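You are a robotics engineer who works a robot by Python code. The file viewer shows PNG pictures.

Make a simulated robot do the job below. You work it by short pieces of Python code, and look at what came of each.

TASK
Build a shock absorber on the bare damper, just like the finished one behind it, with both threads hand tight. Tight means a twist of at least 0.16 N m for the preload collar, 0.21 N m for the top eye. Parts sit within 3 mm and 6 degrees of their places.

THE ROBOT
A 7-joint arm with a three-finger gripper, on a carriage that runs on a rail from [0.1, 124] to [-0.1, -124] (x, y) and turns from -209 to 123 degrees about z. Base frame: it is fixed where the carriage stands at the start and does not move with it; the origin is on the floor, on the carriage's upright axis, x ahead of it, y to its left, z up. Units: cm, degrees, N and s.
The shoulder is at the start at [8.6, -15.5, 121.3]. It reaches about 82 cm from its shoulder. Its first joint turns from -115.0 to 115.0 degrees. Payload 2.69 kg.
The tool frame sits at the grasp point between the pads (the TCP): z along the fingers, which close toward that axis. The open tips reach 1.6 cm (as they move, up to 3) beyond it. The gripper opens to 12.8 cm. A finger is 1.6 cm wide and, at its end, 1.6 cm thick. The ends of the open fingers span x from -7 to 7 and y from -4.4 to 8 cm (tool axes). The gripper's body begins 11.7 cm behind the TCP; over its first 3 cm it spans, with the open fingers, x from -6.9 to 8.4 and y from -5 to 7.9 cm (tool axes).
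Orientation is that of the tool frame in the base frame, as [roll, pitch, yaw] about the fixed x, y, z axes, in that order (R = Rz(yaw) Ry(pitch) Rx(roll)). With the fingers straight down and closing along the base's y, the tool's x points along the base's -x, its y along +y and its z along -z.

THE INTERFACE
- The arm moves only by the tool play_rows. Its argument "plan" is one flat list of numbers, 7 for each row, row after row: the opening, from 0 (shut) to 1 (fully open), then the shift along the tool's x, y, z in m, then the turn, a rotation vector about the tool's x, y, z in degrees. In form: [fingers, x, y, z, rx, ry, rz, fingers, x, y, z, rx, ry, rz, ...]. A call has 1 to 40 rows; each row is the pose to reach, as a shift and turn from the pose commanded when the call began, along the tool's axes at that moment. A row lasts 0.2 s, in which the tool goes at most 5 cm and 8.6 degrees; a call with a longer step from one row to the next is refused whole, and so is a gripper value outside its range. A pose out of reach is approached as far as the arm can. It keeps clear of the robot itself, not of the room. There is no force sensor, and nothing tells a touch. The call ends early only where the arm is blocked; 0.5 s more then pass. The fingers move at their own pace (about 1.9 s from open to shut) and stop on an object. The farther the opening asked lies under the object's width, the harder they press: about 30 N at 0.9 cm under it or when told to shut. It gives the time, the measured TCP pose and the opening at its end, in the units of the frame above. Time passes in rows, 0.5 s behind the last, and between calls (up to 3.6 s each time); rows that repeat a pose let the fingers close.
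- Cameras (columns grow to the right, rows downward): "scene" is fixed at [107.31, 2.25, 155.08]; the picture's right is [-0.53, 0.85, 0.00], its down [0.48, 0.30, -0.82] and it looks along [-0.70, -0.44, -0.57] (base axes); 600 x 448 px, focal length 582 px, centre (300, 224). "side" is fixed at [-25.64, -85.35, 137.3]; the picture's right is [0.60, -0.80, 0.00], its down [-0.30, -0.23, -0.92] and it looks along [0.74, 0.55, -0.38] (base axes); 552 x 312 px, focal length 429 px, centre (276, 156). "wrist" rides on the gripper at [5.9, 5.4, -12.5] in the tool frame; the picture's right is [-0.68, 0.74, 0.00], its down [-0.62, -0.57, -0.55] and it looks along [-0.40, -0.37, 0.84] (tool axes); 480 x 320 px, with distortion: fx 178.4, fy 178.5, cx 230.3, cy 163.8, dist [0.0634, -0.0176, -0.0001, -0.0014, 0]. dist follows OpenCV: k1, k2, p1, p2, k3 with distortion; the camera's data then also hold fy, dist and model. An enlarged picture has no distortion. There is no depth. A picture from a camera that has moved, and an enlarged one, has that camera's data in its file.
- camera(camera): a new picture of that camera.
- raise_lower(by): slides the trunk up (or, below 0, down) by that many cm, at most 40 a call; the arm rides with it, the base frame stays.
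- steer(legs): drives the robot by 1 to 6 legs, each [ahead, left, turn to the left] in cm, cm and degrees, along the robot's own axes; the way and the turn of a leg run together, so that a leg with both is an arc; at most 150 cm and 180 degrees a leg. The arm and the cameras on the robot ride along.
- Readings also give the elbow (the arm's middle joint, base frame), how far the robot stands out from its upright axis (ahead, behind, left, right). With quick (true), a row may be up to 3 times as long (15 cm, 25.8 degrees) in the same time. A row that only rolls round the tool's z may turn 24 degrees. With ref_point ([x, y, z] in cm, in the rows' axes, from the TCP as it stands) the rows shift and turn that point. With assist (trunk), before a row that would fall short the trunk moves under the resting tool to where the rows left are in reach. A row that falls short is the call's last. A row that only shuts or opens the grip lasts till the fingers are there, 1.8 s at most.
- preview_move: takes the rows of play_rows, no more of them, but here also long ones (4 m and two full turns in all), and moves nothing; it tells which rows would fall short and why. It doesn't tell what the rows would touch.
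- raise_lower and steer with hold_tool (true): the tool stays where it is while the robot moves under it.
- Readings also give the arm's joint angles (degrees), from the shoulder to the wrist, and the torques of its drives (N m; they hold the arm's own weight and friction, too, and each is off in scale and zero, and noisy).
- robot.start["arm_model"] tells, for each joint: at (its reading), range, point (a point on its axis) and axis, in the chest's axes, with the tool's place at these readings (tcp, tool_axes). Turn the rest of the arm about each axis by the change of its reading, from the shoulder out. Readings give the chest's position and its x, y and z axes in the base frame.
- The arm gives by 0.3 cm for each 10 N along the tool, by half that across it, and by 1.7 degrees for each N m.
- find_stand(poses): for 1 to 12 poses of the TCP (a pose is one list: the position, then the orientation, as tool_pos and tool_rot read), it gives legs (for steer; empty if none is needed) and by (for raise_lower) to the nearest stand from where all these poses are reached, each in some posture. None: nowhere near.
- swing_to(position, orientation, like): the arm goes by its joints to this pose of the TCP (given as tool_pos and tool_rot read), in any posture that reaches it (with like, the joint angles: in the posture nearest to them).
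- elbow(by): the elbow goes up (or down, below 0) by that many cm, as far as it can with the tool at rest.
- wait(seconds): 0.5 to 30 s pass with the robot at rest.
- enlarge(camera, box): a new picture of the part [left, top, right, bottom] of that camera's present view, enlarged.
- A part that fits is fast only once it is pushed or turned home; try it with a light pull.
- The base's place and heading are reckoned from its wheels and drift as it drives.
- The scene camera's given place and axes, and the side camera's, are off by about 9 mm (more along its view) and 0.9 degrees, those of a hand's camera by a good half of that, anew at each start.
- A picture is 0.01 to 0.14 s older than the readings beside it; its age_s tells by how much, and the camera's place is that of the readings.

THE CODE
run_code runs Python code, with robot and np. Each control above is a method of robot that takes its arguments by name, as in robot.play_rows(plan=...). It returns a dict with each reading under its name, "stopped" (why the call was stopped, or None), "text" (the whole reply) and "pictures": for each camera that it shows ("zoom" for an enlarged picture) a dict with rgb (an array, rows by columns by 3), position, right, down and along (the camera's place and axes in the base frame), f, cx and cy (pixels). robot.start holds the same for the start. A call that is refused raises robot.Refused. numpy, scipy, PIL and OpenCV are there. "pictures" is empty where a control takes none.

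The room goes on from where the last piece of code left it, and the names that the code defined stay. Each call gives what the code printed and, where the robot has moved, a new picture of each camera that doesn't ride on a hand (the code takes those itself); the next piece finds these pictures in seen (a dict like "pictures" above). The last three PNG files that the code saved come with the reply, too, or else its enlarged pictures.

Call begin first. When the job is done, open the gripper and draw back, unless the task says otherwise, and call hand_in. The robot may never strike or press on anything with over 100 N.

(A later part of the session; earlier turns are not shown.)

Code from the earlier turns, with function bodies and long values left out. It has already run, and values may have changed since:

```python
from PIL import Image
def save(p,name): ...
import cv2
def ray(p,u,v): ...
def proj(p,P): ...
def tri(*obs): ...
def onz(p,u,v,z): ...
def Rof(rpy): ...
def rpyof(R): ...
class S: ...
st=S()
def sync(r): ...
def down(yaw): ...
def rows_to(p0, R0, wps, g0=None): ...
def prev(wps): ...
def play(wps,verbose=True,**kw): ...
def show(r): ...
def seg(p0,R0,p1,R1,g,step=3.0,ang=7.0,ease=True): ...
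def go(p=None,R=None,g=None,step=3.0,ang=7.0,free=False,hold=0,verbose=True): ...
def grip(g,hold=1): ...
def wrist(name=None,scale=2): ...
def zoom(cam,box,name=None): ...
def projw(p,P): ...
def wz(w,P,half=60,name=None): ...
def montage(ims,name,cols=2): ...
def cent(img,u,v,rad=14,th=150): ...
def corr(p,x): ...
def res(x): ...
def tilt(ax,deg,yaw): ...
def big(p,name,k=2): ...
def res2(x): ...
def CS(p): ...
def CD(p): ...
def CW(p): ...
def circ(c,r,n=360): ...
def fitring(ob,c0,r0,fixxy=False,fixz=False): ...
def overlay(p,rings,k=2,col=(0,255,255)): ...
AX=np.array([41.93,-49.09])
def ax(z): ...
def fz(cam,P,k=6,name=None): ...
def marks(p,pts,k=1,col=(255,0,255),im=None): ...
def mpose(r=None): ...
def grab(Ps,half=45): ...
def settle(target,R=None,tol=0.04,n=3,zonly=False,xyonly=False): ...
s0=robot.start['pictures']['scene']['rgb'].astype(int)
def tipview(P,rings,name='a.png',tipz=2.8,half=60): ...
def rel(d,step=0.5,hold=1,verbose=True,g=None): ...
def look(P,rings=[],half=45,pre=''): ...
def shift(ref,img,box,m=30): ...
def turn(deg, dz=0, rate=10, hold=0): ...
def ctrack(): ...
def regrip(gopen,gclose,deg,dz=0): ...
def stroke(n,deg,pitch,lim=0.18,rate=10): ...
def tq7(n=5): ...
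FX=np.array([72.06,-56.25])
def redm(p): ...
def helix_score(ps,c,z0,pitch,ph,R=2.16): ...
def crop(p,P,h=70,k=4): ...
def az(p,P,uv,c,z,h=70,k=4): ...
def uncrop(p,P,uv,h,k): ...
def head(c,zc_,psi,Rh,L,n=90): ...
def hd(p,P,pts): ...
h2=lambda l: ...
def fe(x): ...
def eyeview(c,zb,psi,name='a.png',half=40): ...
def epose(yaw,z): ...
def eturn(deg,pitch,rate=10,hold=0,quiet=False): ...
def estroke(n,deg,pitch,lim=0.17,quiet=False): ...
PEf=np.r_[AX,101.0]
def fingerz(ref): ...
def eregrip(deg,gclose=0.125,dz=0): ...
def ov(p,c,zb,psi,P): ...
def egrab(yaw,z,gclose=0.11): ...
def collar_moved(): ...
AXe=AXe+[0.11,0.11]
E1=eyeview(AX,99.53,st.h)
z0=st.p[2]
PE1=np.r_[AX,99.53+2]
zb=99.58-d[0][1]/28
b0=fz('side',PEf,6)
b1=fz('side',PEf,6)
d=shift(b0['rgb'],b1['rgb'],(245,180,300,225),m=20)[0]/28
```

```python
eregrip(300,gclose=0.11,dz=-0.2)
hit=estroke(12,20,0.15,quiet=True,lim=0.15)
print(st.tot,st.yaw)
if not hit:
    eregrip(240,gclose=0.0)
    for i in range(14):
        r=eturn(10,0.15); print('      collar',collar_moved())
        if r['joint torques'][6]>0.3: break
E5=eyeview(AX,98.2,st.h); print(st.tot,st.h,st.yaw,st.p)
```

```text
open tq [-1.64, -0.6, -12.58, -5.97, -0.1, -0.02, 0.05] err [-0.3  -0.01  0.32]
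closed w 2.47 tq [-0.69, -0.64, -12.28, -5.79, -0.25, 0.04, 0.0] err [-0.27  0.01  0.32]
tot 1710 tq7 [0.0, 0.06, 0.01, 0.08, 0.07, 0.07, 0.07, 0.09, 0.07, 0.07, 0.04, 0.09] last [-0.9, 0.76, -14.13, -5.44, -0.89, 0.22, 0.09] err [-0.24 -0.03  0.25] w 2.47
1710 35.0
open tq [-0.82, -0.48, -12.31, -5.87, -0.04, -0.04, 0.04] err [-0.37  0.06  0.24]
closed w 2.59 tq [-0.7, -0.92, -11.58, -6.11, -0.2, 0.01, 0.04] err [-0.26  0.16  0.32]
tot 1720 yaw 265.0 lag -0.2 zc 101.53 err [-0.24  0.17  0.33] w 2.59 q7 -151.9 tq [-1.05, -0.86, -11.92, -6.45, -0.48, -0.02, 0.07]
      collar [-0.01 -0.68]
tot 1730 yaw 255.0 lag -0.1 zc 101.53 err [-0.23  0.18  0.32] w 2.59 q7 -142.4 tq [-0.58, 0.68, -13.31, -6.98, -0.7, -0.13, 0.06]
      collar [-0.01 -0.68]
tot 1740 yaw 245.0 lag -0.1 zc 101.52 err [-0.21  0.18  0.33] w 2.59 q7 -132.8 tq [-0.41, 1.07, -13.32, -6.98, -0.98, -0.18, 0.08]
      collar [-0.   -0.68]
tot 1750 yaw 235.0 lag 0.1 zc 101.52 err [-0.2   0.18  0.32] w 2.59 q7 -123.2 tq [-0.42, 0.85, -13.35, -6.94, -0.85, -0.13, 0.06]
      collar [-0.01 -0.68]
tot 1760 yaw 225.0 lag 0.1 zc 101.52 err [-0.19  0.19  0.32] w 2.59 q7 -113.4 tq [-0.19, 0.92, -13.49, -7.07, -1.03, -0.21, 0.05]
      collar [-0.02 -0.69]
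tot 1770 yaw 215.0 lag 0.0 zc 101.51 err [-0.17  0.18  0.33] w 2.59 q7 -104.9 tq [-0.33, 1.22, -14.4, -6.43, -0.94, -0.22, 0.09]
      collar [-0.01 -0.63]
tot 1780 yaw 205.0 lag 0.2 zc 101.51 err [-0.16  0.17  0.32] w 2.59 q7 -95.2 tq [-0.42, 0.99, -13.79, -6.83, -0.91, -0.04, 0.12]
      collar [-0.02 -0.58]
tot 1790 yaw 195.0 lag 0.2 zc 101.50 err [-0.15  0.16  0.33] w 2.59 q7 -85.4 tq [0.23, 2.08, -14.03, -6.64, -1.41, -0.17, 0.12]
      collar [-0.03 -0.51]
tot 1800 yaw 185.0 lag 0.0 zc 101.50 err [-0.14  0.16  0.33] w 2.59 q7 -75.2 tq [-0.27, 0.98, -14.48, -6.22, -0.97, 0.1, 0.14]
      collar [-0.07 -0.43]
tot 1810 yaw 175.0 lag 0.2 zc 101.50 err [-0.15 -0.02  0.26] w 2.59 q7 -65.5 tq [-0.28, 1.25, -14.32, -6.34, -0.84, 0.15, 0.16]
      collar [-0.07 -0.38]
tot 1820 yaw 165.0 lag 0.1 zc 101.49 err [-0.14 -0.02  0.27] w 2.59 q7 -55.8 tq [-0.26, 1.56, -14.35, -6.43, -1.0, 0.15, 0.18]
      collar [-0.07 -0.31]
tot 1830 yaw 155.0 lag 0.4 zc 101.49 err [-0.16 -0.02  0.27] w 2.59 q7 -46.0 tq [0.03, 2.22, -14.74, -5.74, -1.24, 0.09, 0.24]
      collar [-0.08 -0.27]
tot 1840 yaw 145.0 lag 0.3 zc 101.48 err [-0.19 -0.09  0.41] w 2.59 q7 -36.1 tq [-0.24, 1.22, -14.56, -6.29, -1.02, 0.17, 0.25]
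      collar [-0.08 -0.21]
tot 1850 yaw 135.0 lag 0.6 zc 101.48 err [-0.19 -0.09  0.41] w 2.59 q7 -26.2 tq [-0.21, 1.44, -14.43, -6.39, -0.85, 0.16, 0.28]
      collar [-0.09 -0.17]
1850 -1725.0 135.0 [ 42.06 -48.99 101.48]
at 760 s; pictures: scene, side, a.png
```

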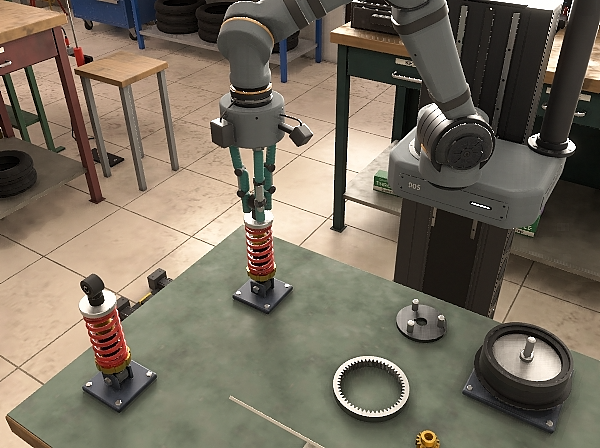

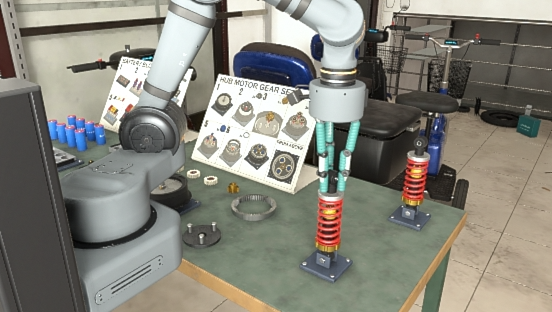

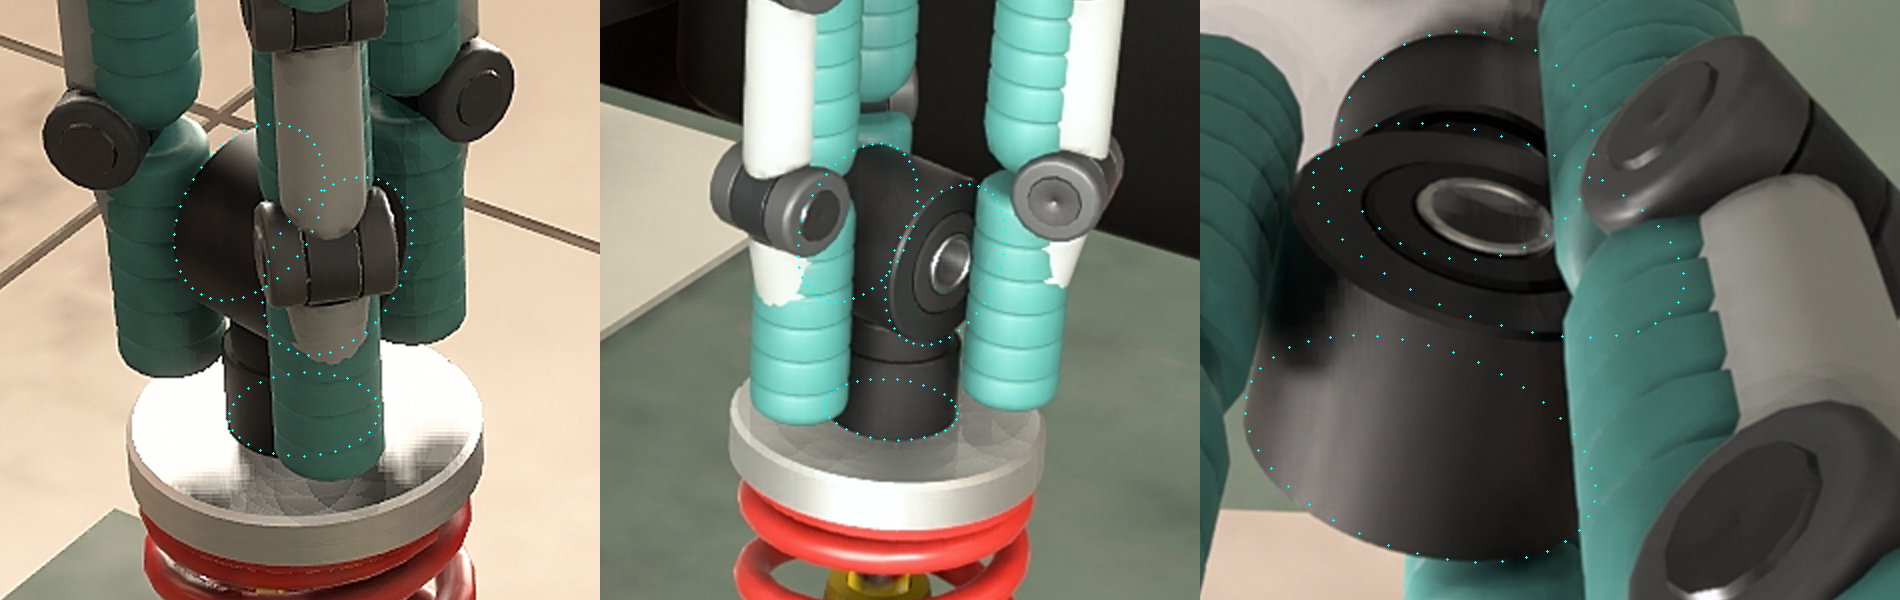

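```python
for i in range(12):
    r=eturn(5,0.15,rate=5); print('      collar',collar_moved())
    if r['joint torques'][6]>0.55 or r['grip_width']>2.85: break
E6=eyeview(AX,98.17,st.h+8,'b.png')
def release_look(psi):
    play([(st.p,st.R,0.27),(st.p,st.R,0.42),(st.p,st.R,0.42)],False)
    go(np.r_[AXe,107],step=1.5,hold=1,verbose=False)
    ms=fz('scene',ax(100.6),6); md=fz('side',ax(100.6),6); w=wrist(); mw=CW(wz(w,ax(101),40))
    montage([ov(ms,AX,98.17,psi,ax(100.6)),ov(md,AX,98.17,psi,ax(100.6)),ov(mw,AX,98.17,psi,ax(101))],'a.png',3); return ms,md,mw
RL=release_look(st.h+8); print(st.tot,st.h,(st.h+8)%180,st.yaw)
```

```text
tot 1855 yaw 130.0 lag 0.5 zc 101.48 err [-0.2  -0.08  0.41] w 2.59 q7 -21.2 tq [0.34, 1.98, -14.87, -5.75, -1.07, 0.17, 0.26]
      collar [-0.09 -0.16]
tot 1860 yaw 125.0 lag 0.6 zc 101.47 err [-0.19 -0.08  0.42] w 2.59 q7 -16.5 tq [0.24, 2.47, -14.8, -5.6, -1.19, 0.11, 0.3]
      collar [-0.09 -0.13]
tot 1865 yaw 120.0 lag 0.6 zc 101.47 err [-0.09  0.04  0.32] w 2.59 q7 -11.5 tq [0.39, 2.48, -14.59, -5.82, -1.36, 0.14, 0.31]
      collar [-0.08 -0.12]
tot 1870 yaw 115.0 lag 0.6 zc 101.47 err [-0.09  0.07  0.32] w 2.59 q7 -6.4 tq [0.5, 2.44, -14.38, -6.09, -1.39, 0.12, 0.3]
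      collar [-0.08 -0.11]
tot 1875 yaw 110.0 lag 0.6 zc 101.47 err [-0.08  0.07  0.32] w 2.59 q7 -1.4 tq [0.64, 2.29, -14.69, -6.9, -1.24, -0.05, 0.35]
      collar [-0.1 -0.1]
tot 1880 yaw 105.0 lag 0.8 zc 101.47 err [-0.03  0.08  0.17] w 2.59 q7 3.6 tq [-0.15, 1.45, -15.1, -7.08, -0.79, -0.05, 0.32]
      collar [-0.09 -0.08]
tot 1885 yaw 100.0 lag 0.9 zc 101.46 err [-0.02  0.07  0.17] w 2.59 q7 8.3 tq [0.24, 1.87, -14.96, -7.02, -1.22, -0.02, 0.34]
      collar [-0.09 -0.06]
tot 1890 yaw 95.0 lag 0.6 zc 101.46 err [-0.01  0.07  0.18] w 2.59 q7 13.3 tq [0.81, 2.08, -15.54, -6.59, -1.16, -0.13, 0.36]
      collar [-0.09 -0.04]
tot 1895 yaw 90.0 lag 0.8 zc 101.46 err [0.   0.08 0.18] w 2.59 q7 18.2 tq [0.53, 2.17, -14.97, -6.84, -1.26, -0.1, 0.36]
      collar [-0.11 -0.04]
tot 1900 yaw 85.0 lag 1.1 zc 101.46 err [-0.18  0.05  0.25] w 2.62 q7 23.0 tq [0.67, 2.69, -15.33, -6.43, -1.15, -0.07, 0.4]
      collar [-0.09 -0.02]
tot 1905 yaw 80.0 lag 1.0 zc 101.46 err [-0.16  0.04  0.24] w 2.62 q7 28.0 tq [0.51, 2.28, -14.76, -6.74, -1.35, 0.06, 0.4]
      collar [-0.11 -0.01]
tot 1910 yaw 75.0 lag 0.9 zc 101.45 err [-0.05  0.04  0.23] w 2.62 q7 33.1 tq [0.61, 2.6, -15.48, -6.29, -0.91, -0.13, 0.36]
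      collar [-0.1  0. ]
1910 -1785.0 23.0 75.0
at 769 s; pictures: scene, side, b.png, a.png
```

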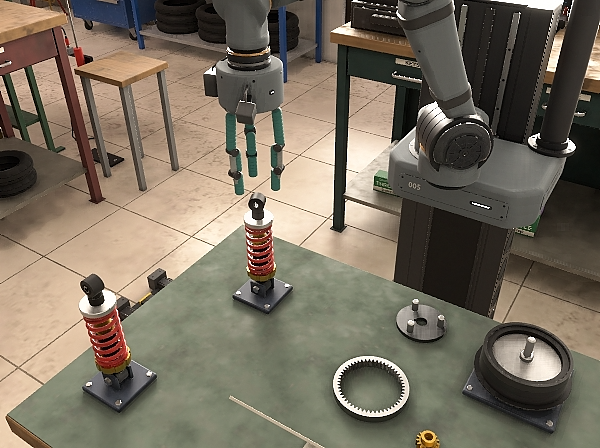

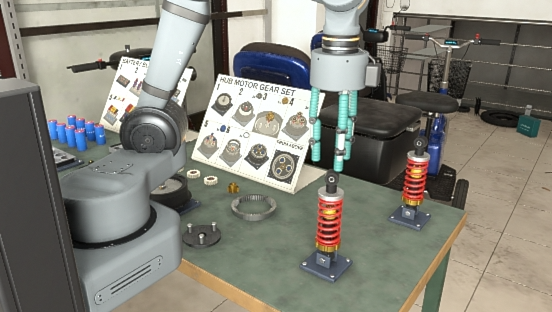

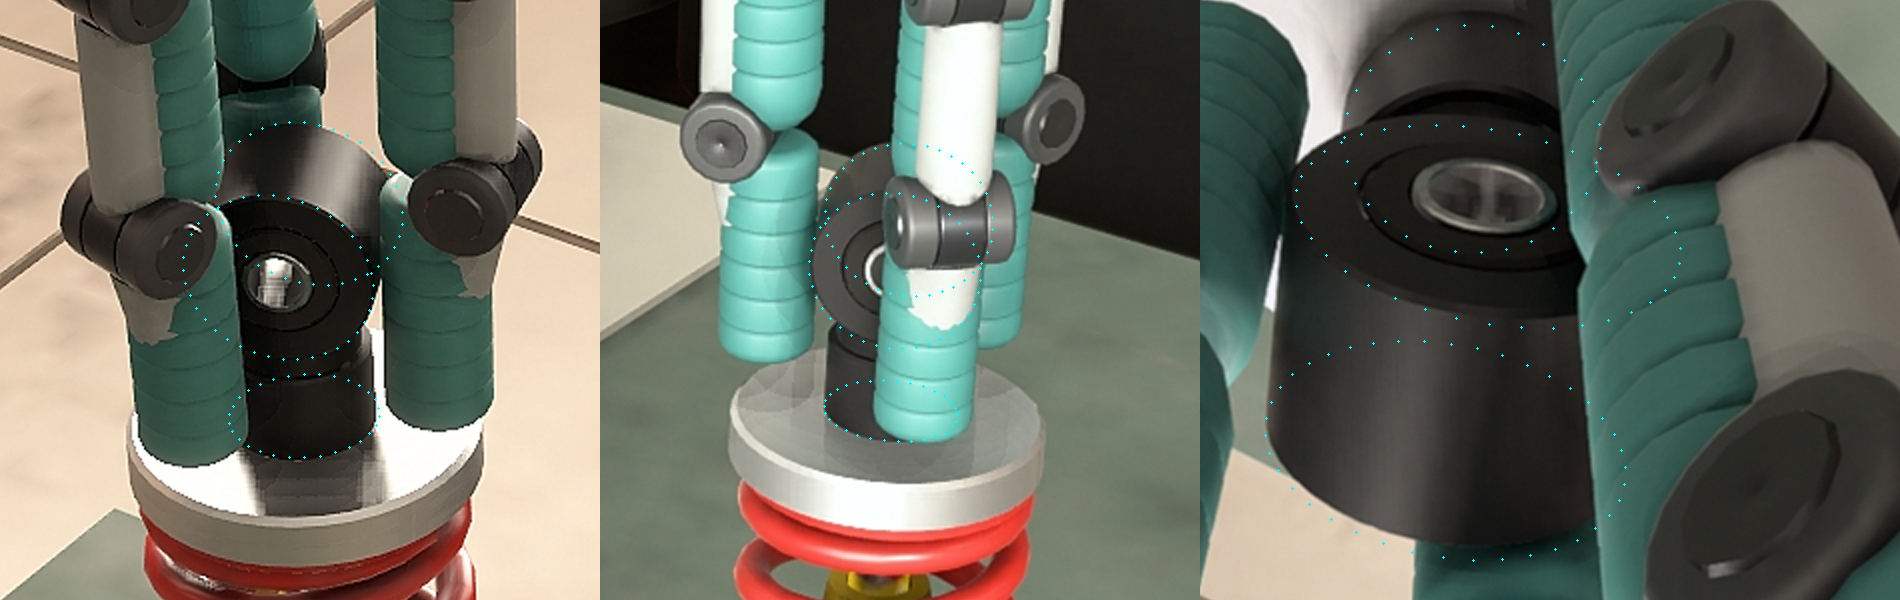

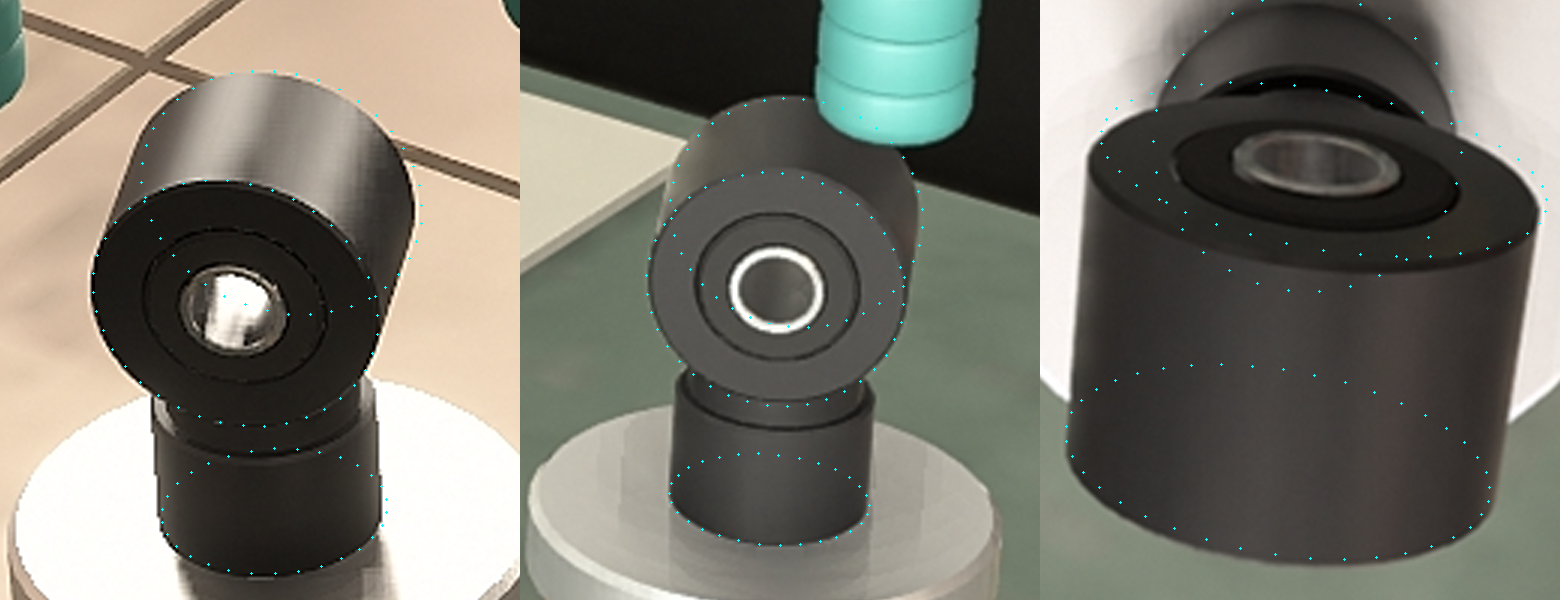

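```python
st.h=24.0; st.tot=1901
egrab(204,101.5,gclose=0.0)
for i in range(8):
    r=eturn(4,0.15,rate=4)
    if r['joint torques'][6]>0.6 or r['grip_width']>2.9: break
print(collar_moved())
E6=eyeview(AX,98.17,0,'b.png')
RL=release_look(0); print(st.tot,st.h,st.yaw)
```

```text
t 773.0 pos [41.85, -48.95, 101.8] rot [-180.0, -0.1, -155.9] w 5.08 err [-0.28 -0.04  0.3 ] q [-11.4, 60.4, 12.1, 108.3, -19.5, 70.1, -92.2] tq [-1.3, -0.49, -13.04, -5.78, -0.06, -0.05, 0.06]
t 774.8 pos [41.99, -48.88, 101.94] rot [-179.9, -0.1, -156.0] w 2.5 err [-0.14  0.03  0.44] q [-11.3, 60.3, 12.1, 108.2, -19.5, 70.2, -92.2] tq [-0.23, 0.14, -11.99, -5.62, -0.74, 0.08, -0.01]
tot 1905 yaw 200.0 lag 0.8 zc 101.50 err [-0.2   0.04  0.42] w 2.5 q7 -89.1 tq [0.01, 1.28, -11.68, -5.17, -0.78, 0.36, 0.32]
tot 1909 yaw 196.0 lag 0.9 zc 101.50 err [-0.18  0.07  0.42] w 2.5 q7 -85.0 tq [0.25, 1.9, -12.55, -5.6, -0.76, 0.09, 0.41]
tot 1913 yaw 192.0 lag 1.2 zc 101.50 err [-0.17  0.08  0.42] w 2.5 q7 -81.2 tq [0.31, 1.46, -12.05, -5.51, -0.82, 0.14, 0.4]
tot 1917 yaw 188.0 lag 0.9 zc 101.49 err [-0.07  0.08  0.46] w 2.5 q7 -76.9 tq [0.48, 2.34, -11.85, -5.39, -1.18, 0.22, 0.43]
tot 1921 yaw 184.0 lag 1.1 zc 101.49 err [-0.07  0.08  0.45] w 2.5 q7 -73.2 tq [0.82, 2.14, -11.72, -5.12, -0.93, 0.22, 0.41]
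tot 1925 yaw 180.0 lag 0.9 zc 101.49 err [-0.05  0.08  0.46] w 2.5 q7 -69.4 tq [0.98, 2.13, -11.74, -5.39, -0.87, 0.37, 0.39]
tot 1929 yaw 176.0 lag 1.1 zc 101.49 err [-0.04  0.12  0.44] w 2.5 q7 -65.6 tq [1.19, 2.1, -12.14, -5.49, -0.93, 0.29, 0.48]
tot 1933 yaw 172.0 lag 1.1 zc 101.49 err [-0.02  0.1   0.44] w 2.56 q7 -61.6 tq [1.43, 2.5, -12.43, -5.18, -0.86, 0.34, 0.53]
[-0.09  0.14]
1933 -8.0 172.0
at 783 s; pictures: scene, side, b.png, a.png
```

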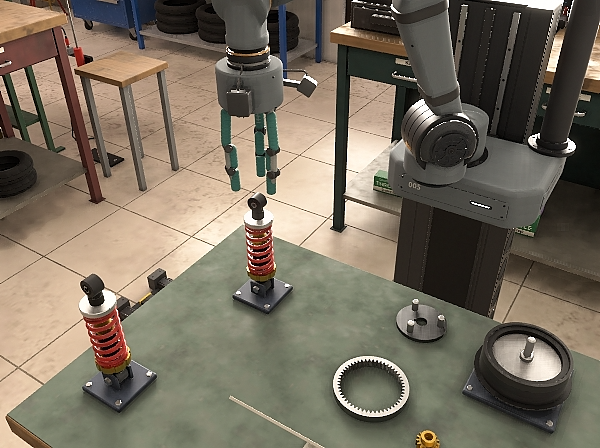

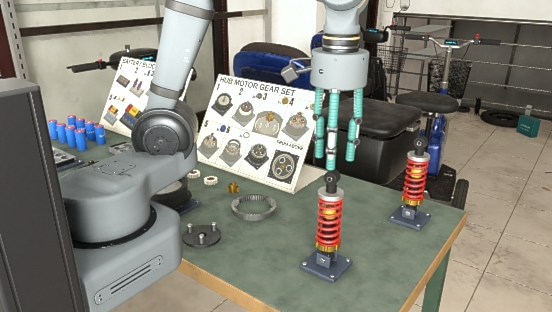

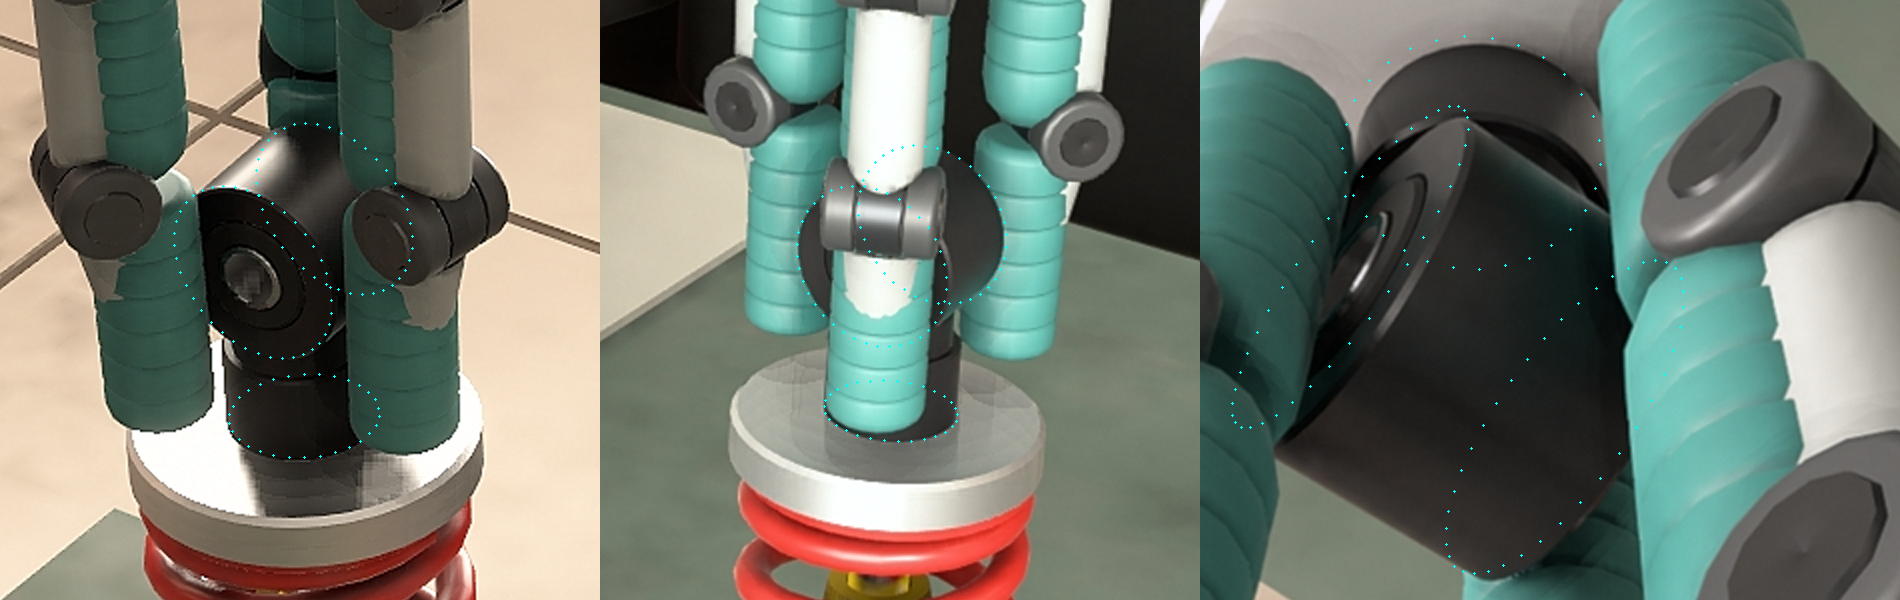

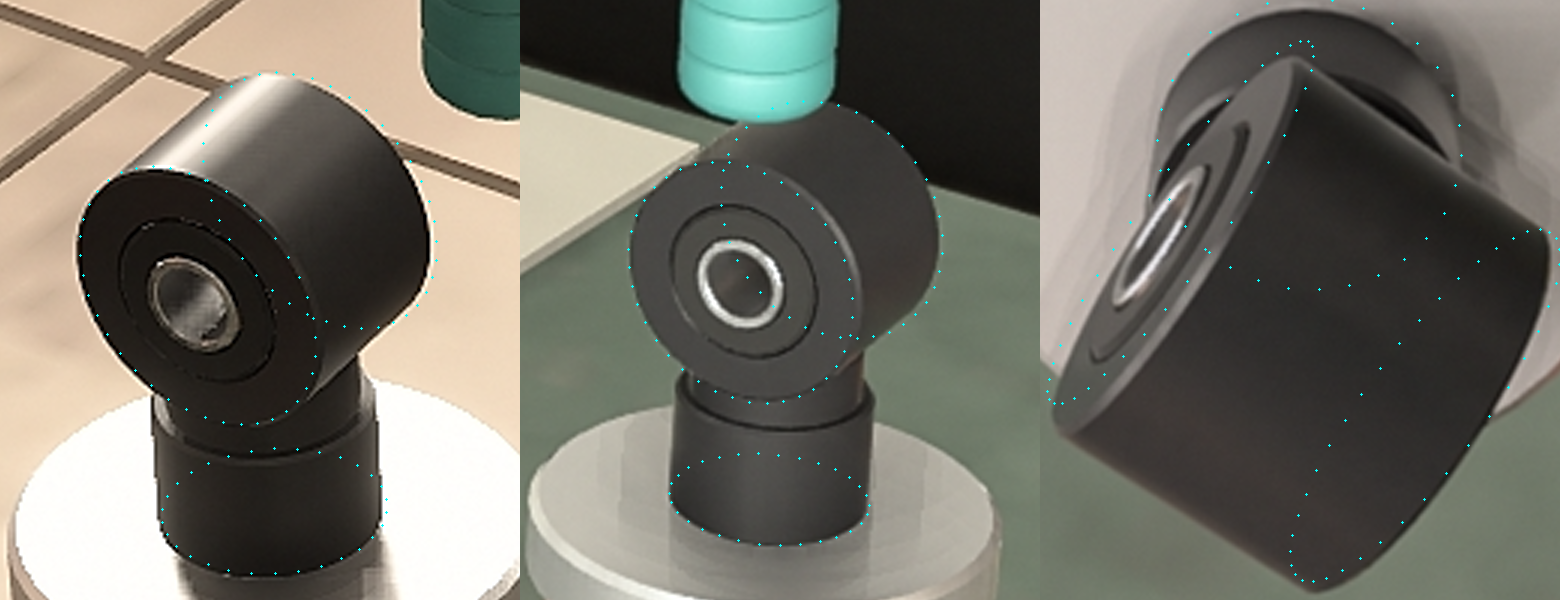

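```python
go([st.p[0],st.p[1],113],step=2,verbose=False)
grip(1.0,2)
t=prev([(np.array([22,-62,116]),down(180),1)]); print(t)
go([22,-62,116],down(180),step=2.5,hold=2)
import time
robot.wait(seconds=3)
def tall(cam,c,k):
    p=fz(cam,[*c,91.5],k); u,v=proj(p,[*c,91.5]).astype(int); return cv2.resize(np.ascontiguousarray(p['rgb'][:,max(0,u-110):u+110]),None,fx=2,fy=2,interpolation=cv2.INTER_CUBIC)
montage([tall('scene',AX,3.6),tall('scene',FX,2.9),tall('side',AX,2.8),tall('side',FX,3.2)],'a.png',4)
s1=robot.camera(camera='scene')['pictures']['scene']['rgb'].astype(int)
Image.fromarray(np.clip(np.abs(s1-s0)*3,0,255).astype(np.uint8)).resize((1200,896)).save('b.png')
print(collar_moved())
mA=fz('side',ax(95.5),6); mF=fz('side',[72.17,-56.22,95.4],6)
montage([overlay(mA,[(ax(92.55),1.35),(ax(98.17),2.6),(ax(94.9),.85)],k=2)[:,252:852],overlay(mF,[(np.r_[72.17,-56.22,92.42],1.35),(np.r_[72.2,-56.22,98.05],2.6),(np.r_[72.17,-56.22,94.77],.85)],k=2)[:,252:852]],'c.png')
```

```text
t 786.3 pos [41.84, -49.0, 113.32] rot [-179.9, 0.0, 171.9] w 12.79 err [-0.34  0.02  0.32] q [-5.2, 52.5, 5.9, 88.0, -32.8, 104.0, -71.8] tq [-1.0, -0.86, -11.05, -6.35, -0.08, -0.01, 0.05]
every row is in reach
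t 789.3 pos [21.7, -62.15, 116.44] rot [179.9, 0.0, 180.0] w 12.79 err [-0.3  -0.15  0.44] q [23.1, 64.5, 1.9, 85.4, -37.3, 113.5, -124.9] tq [-1.25, -0.94, -9.92, -6.27, -0.22, -0.09, 0.06]
[-0.06  0.15]
at 792 s; pictures: scene, side, a.png, b.png, c.png
```

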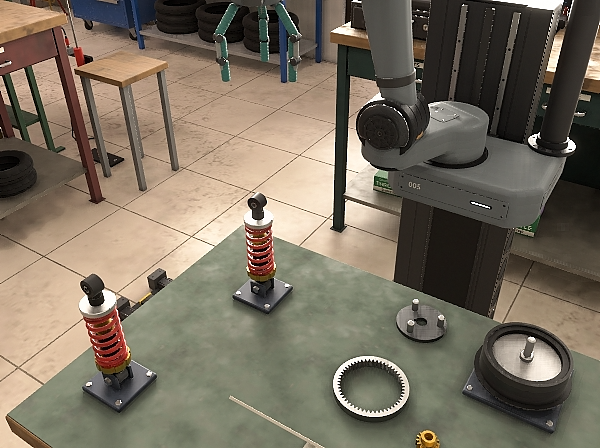

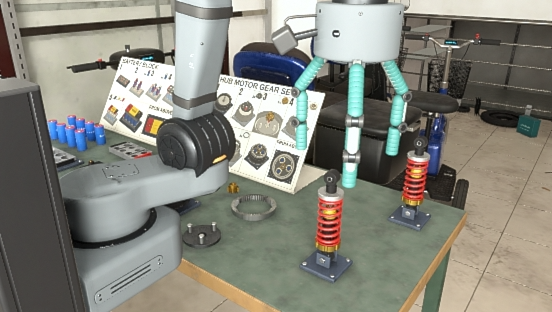

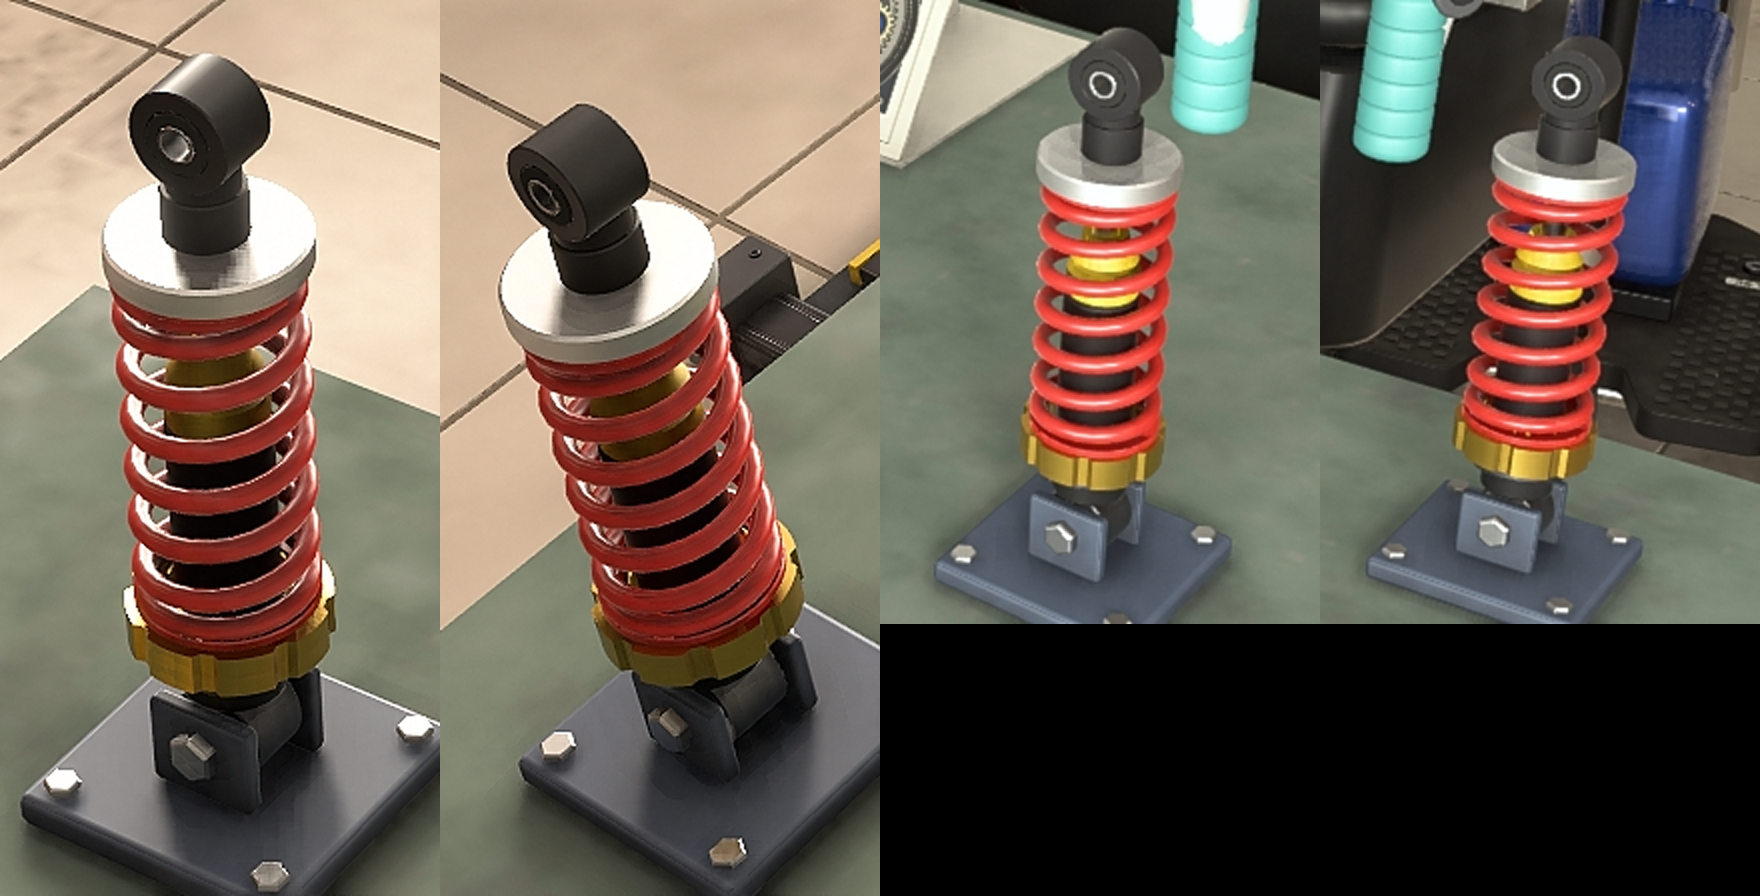

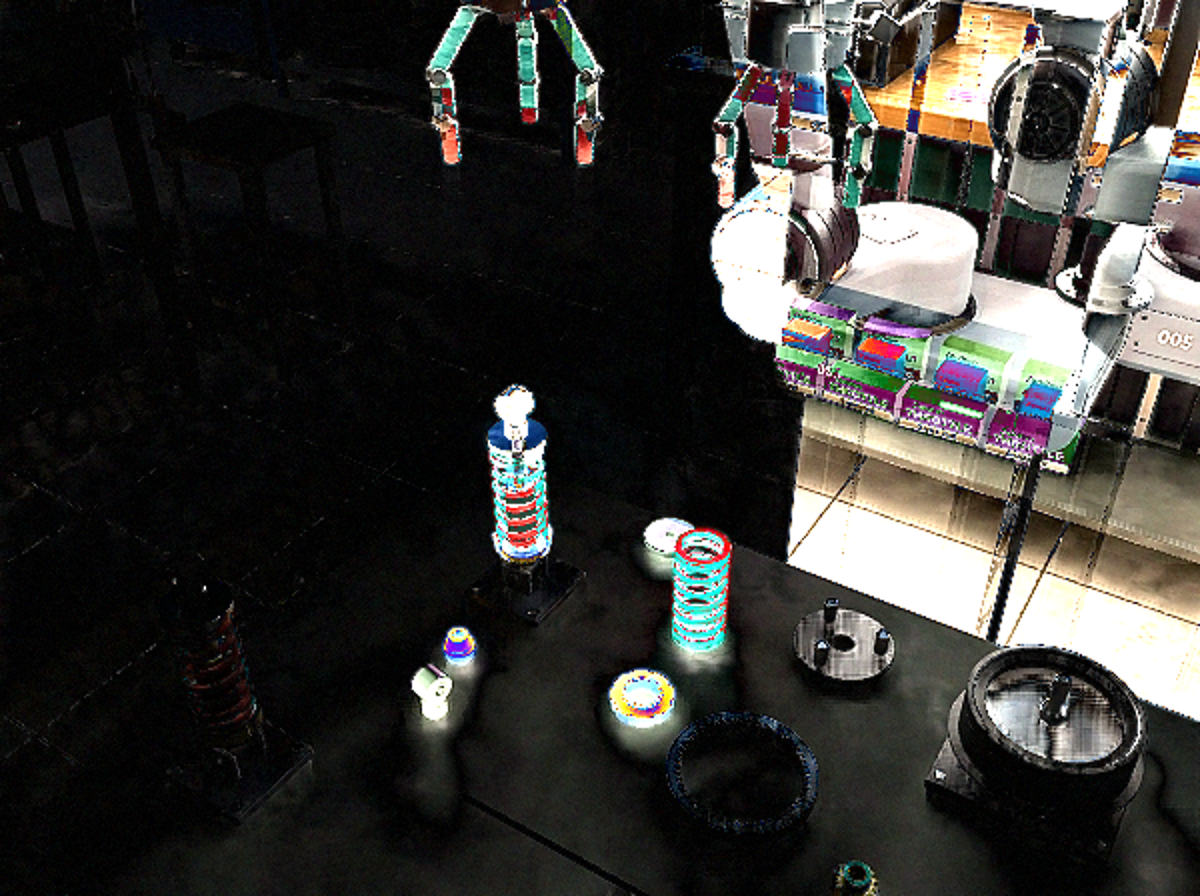

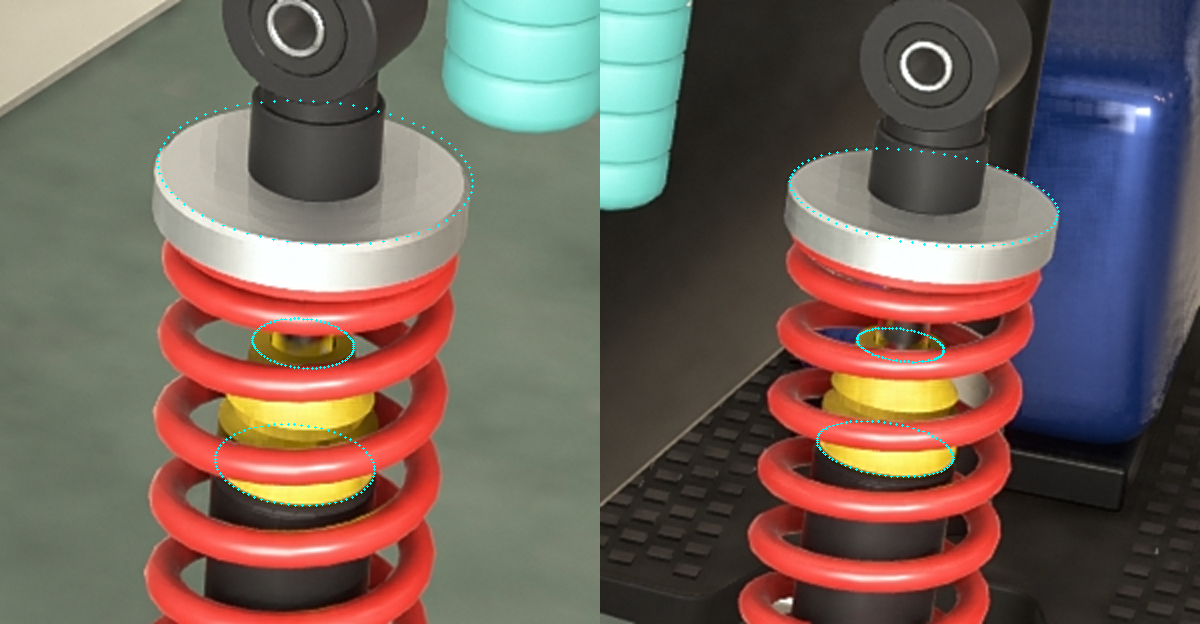

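Request:
hand_in()

```text
Handed in.
```

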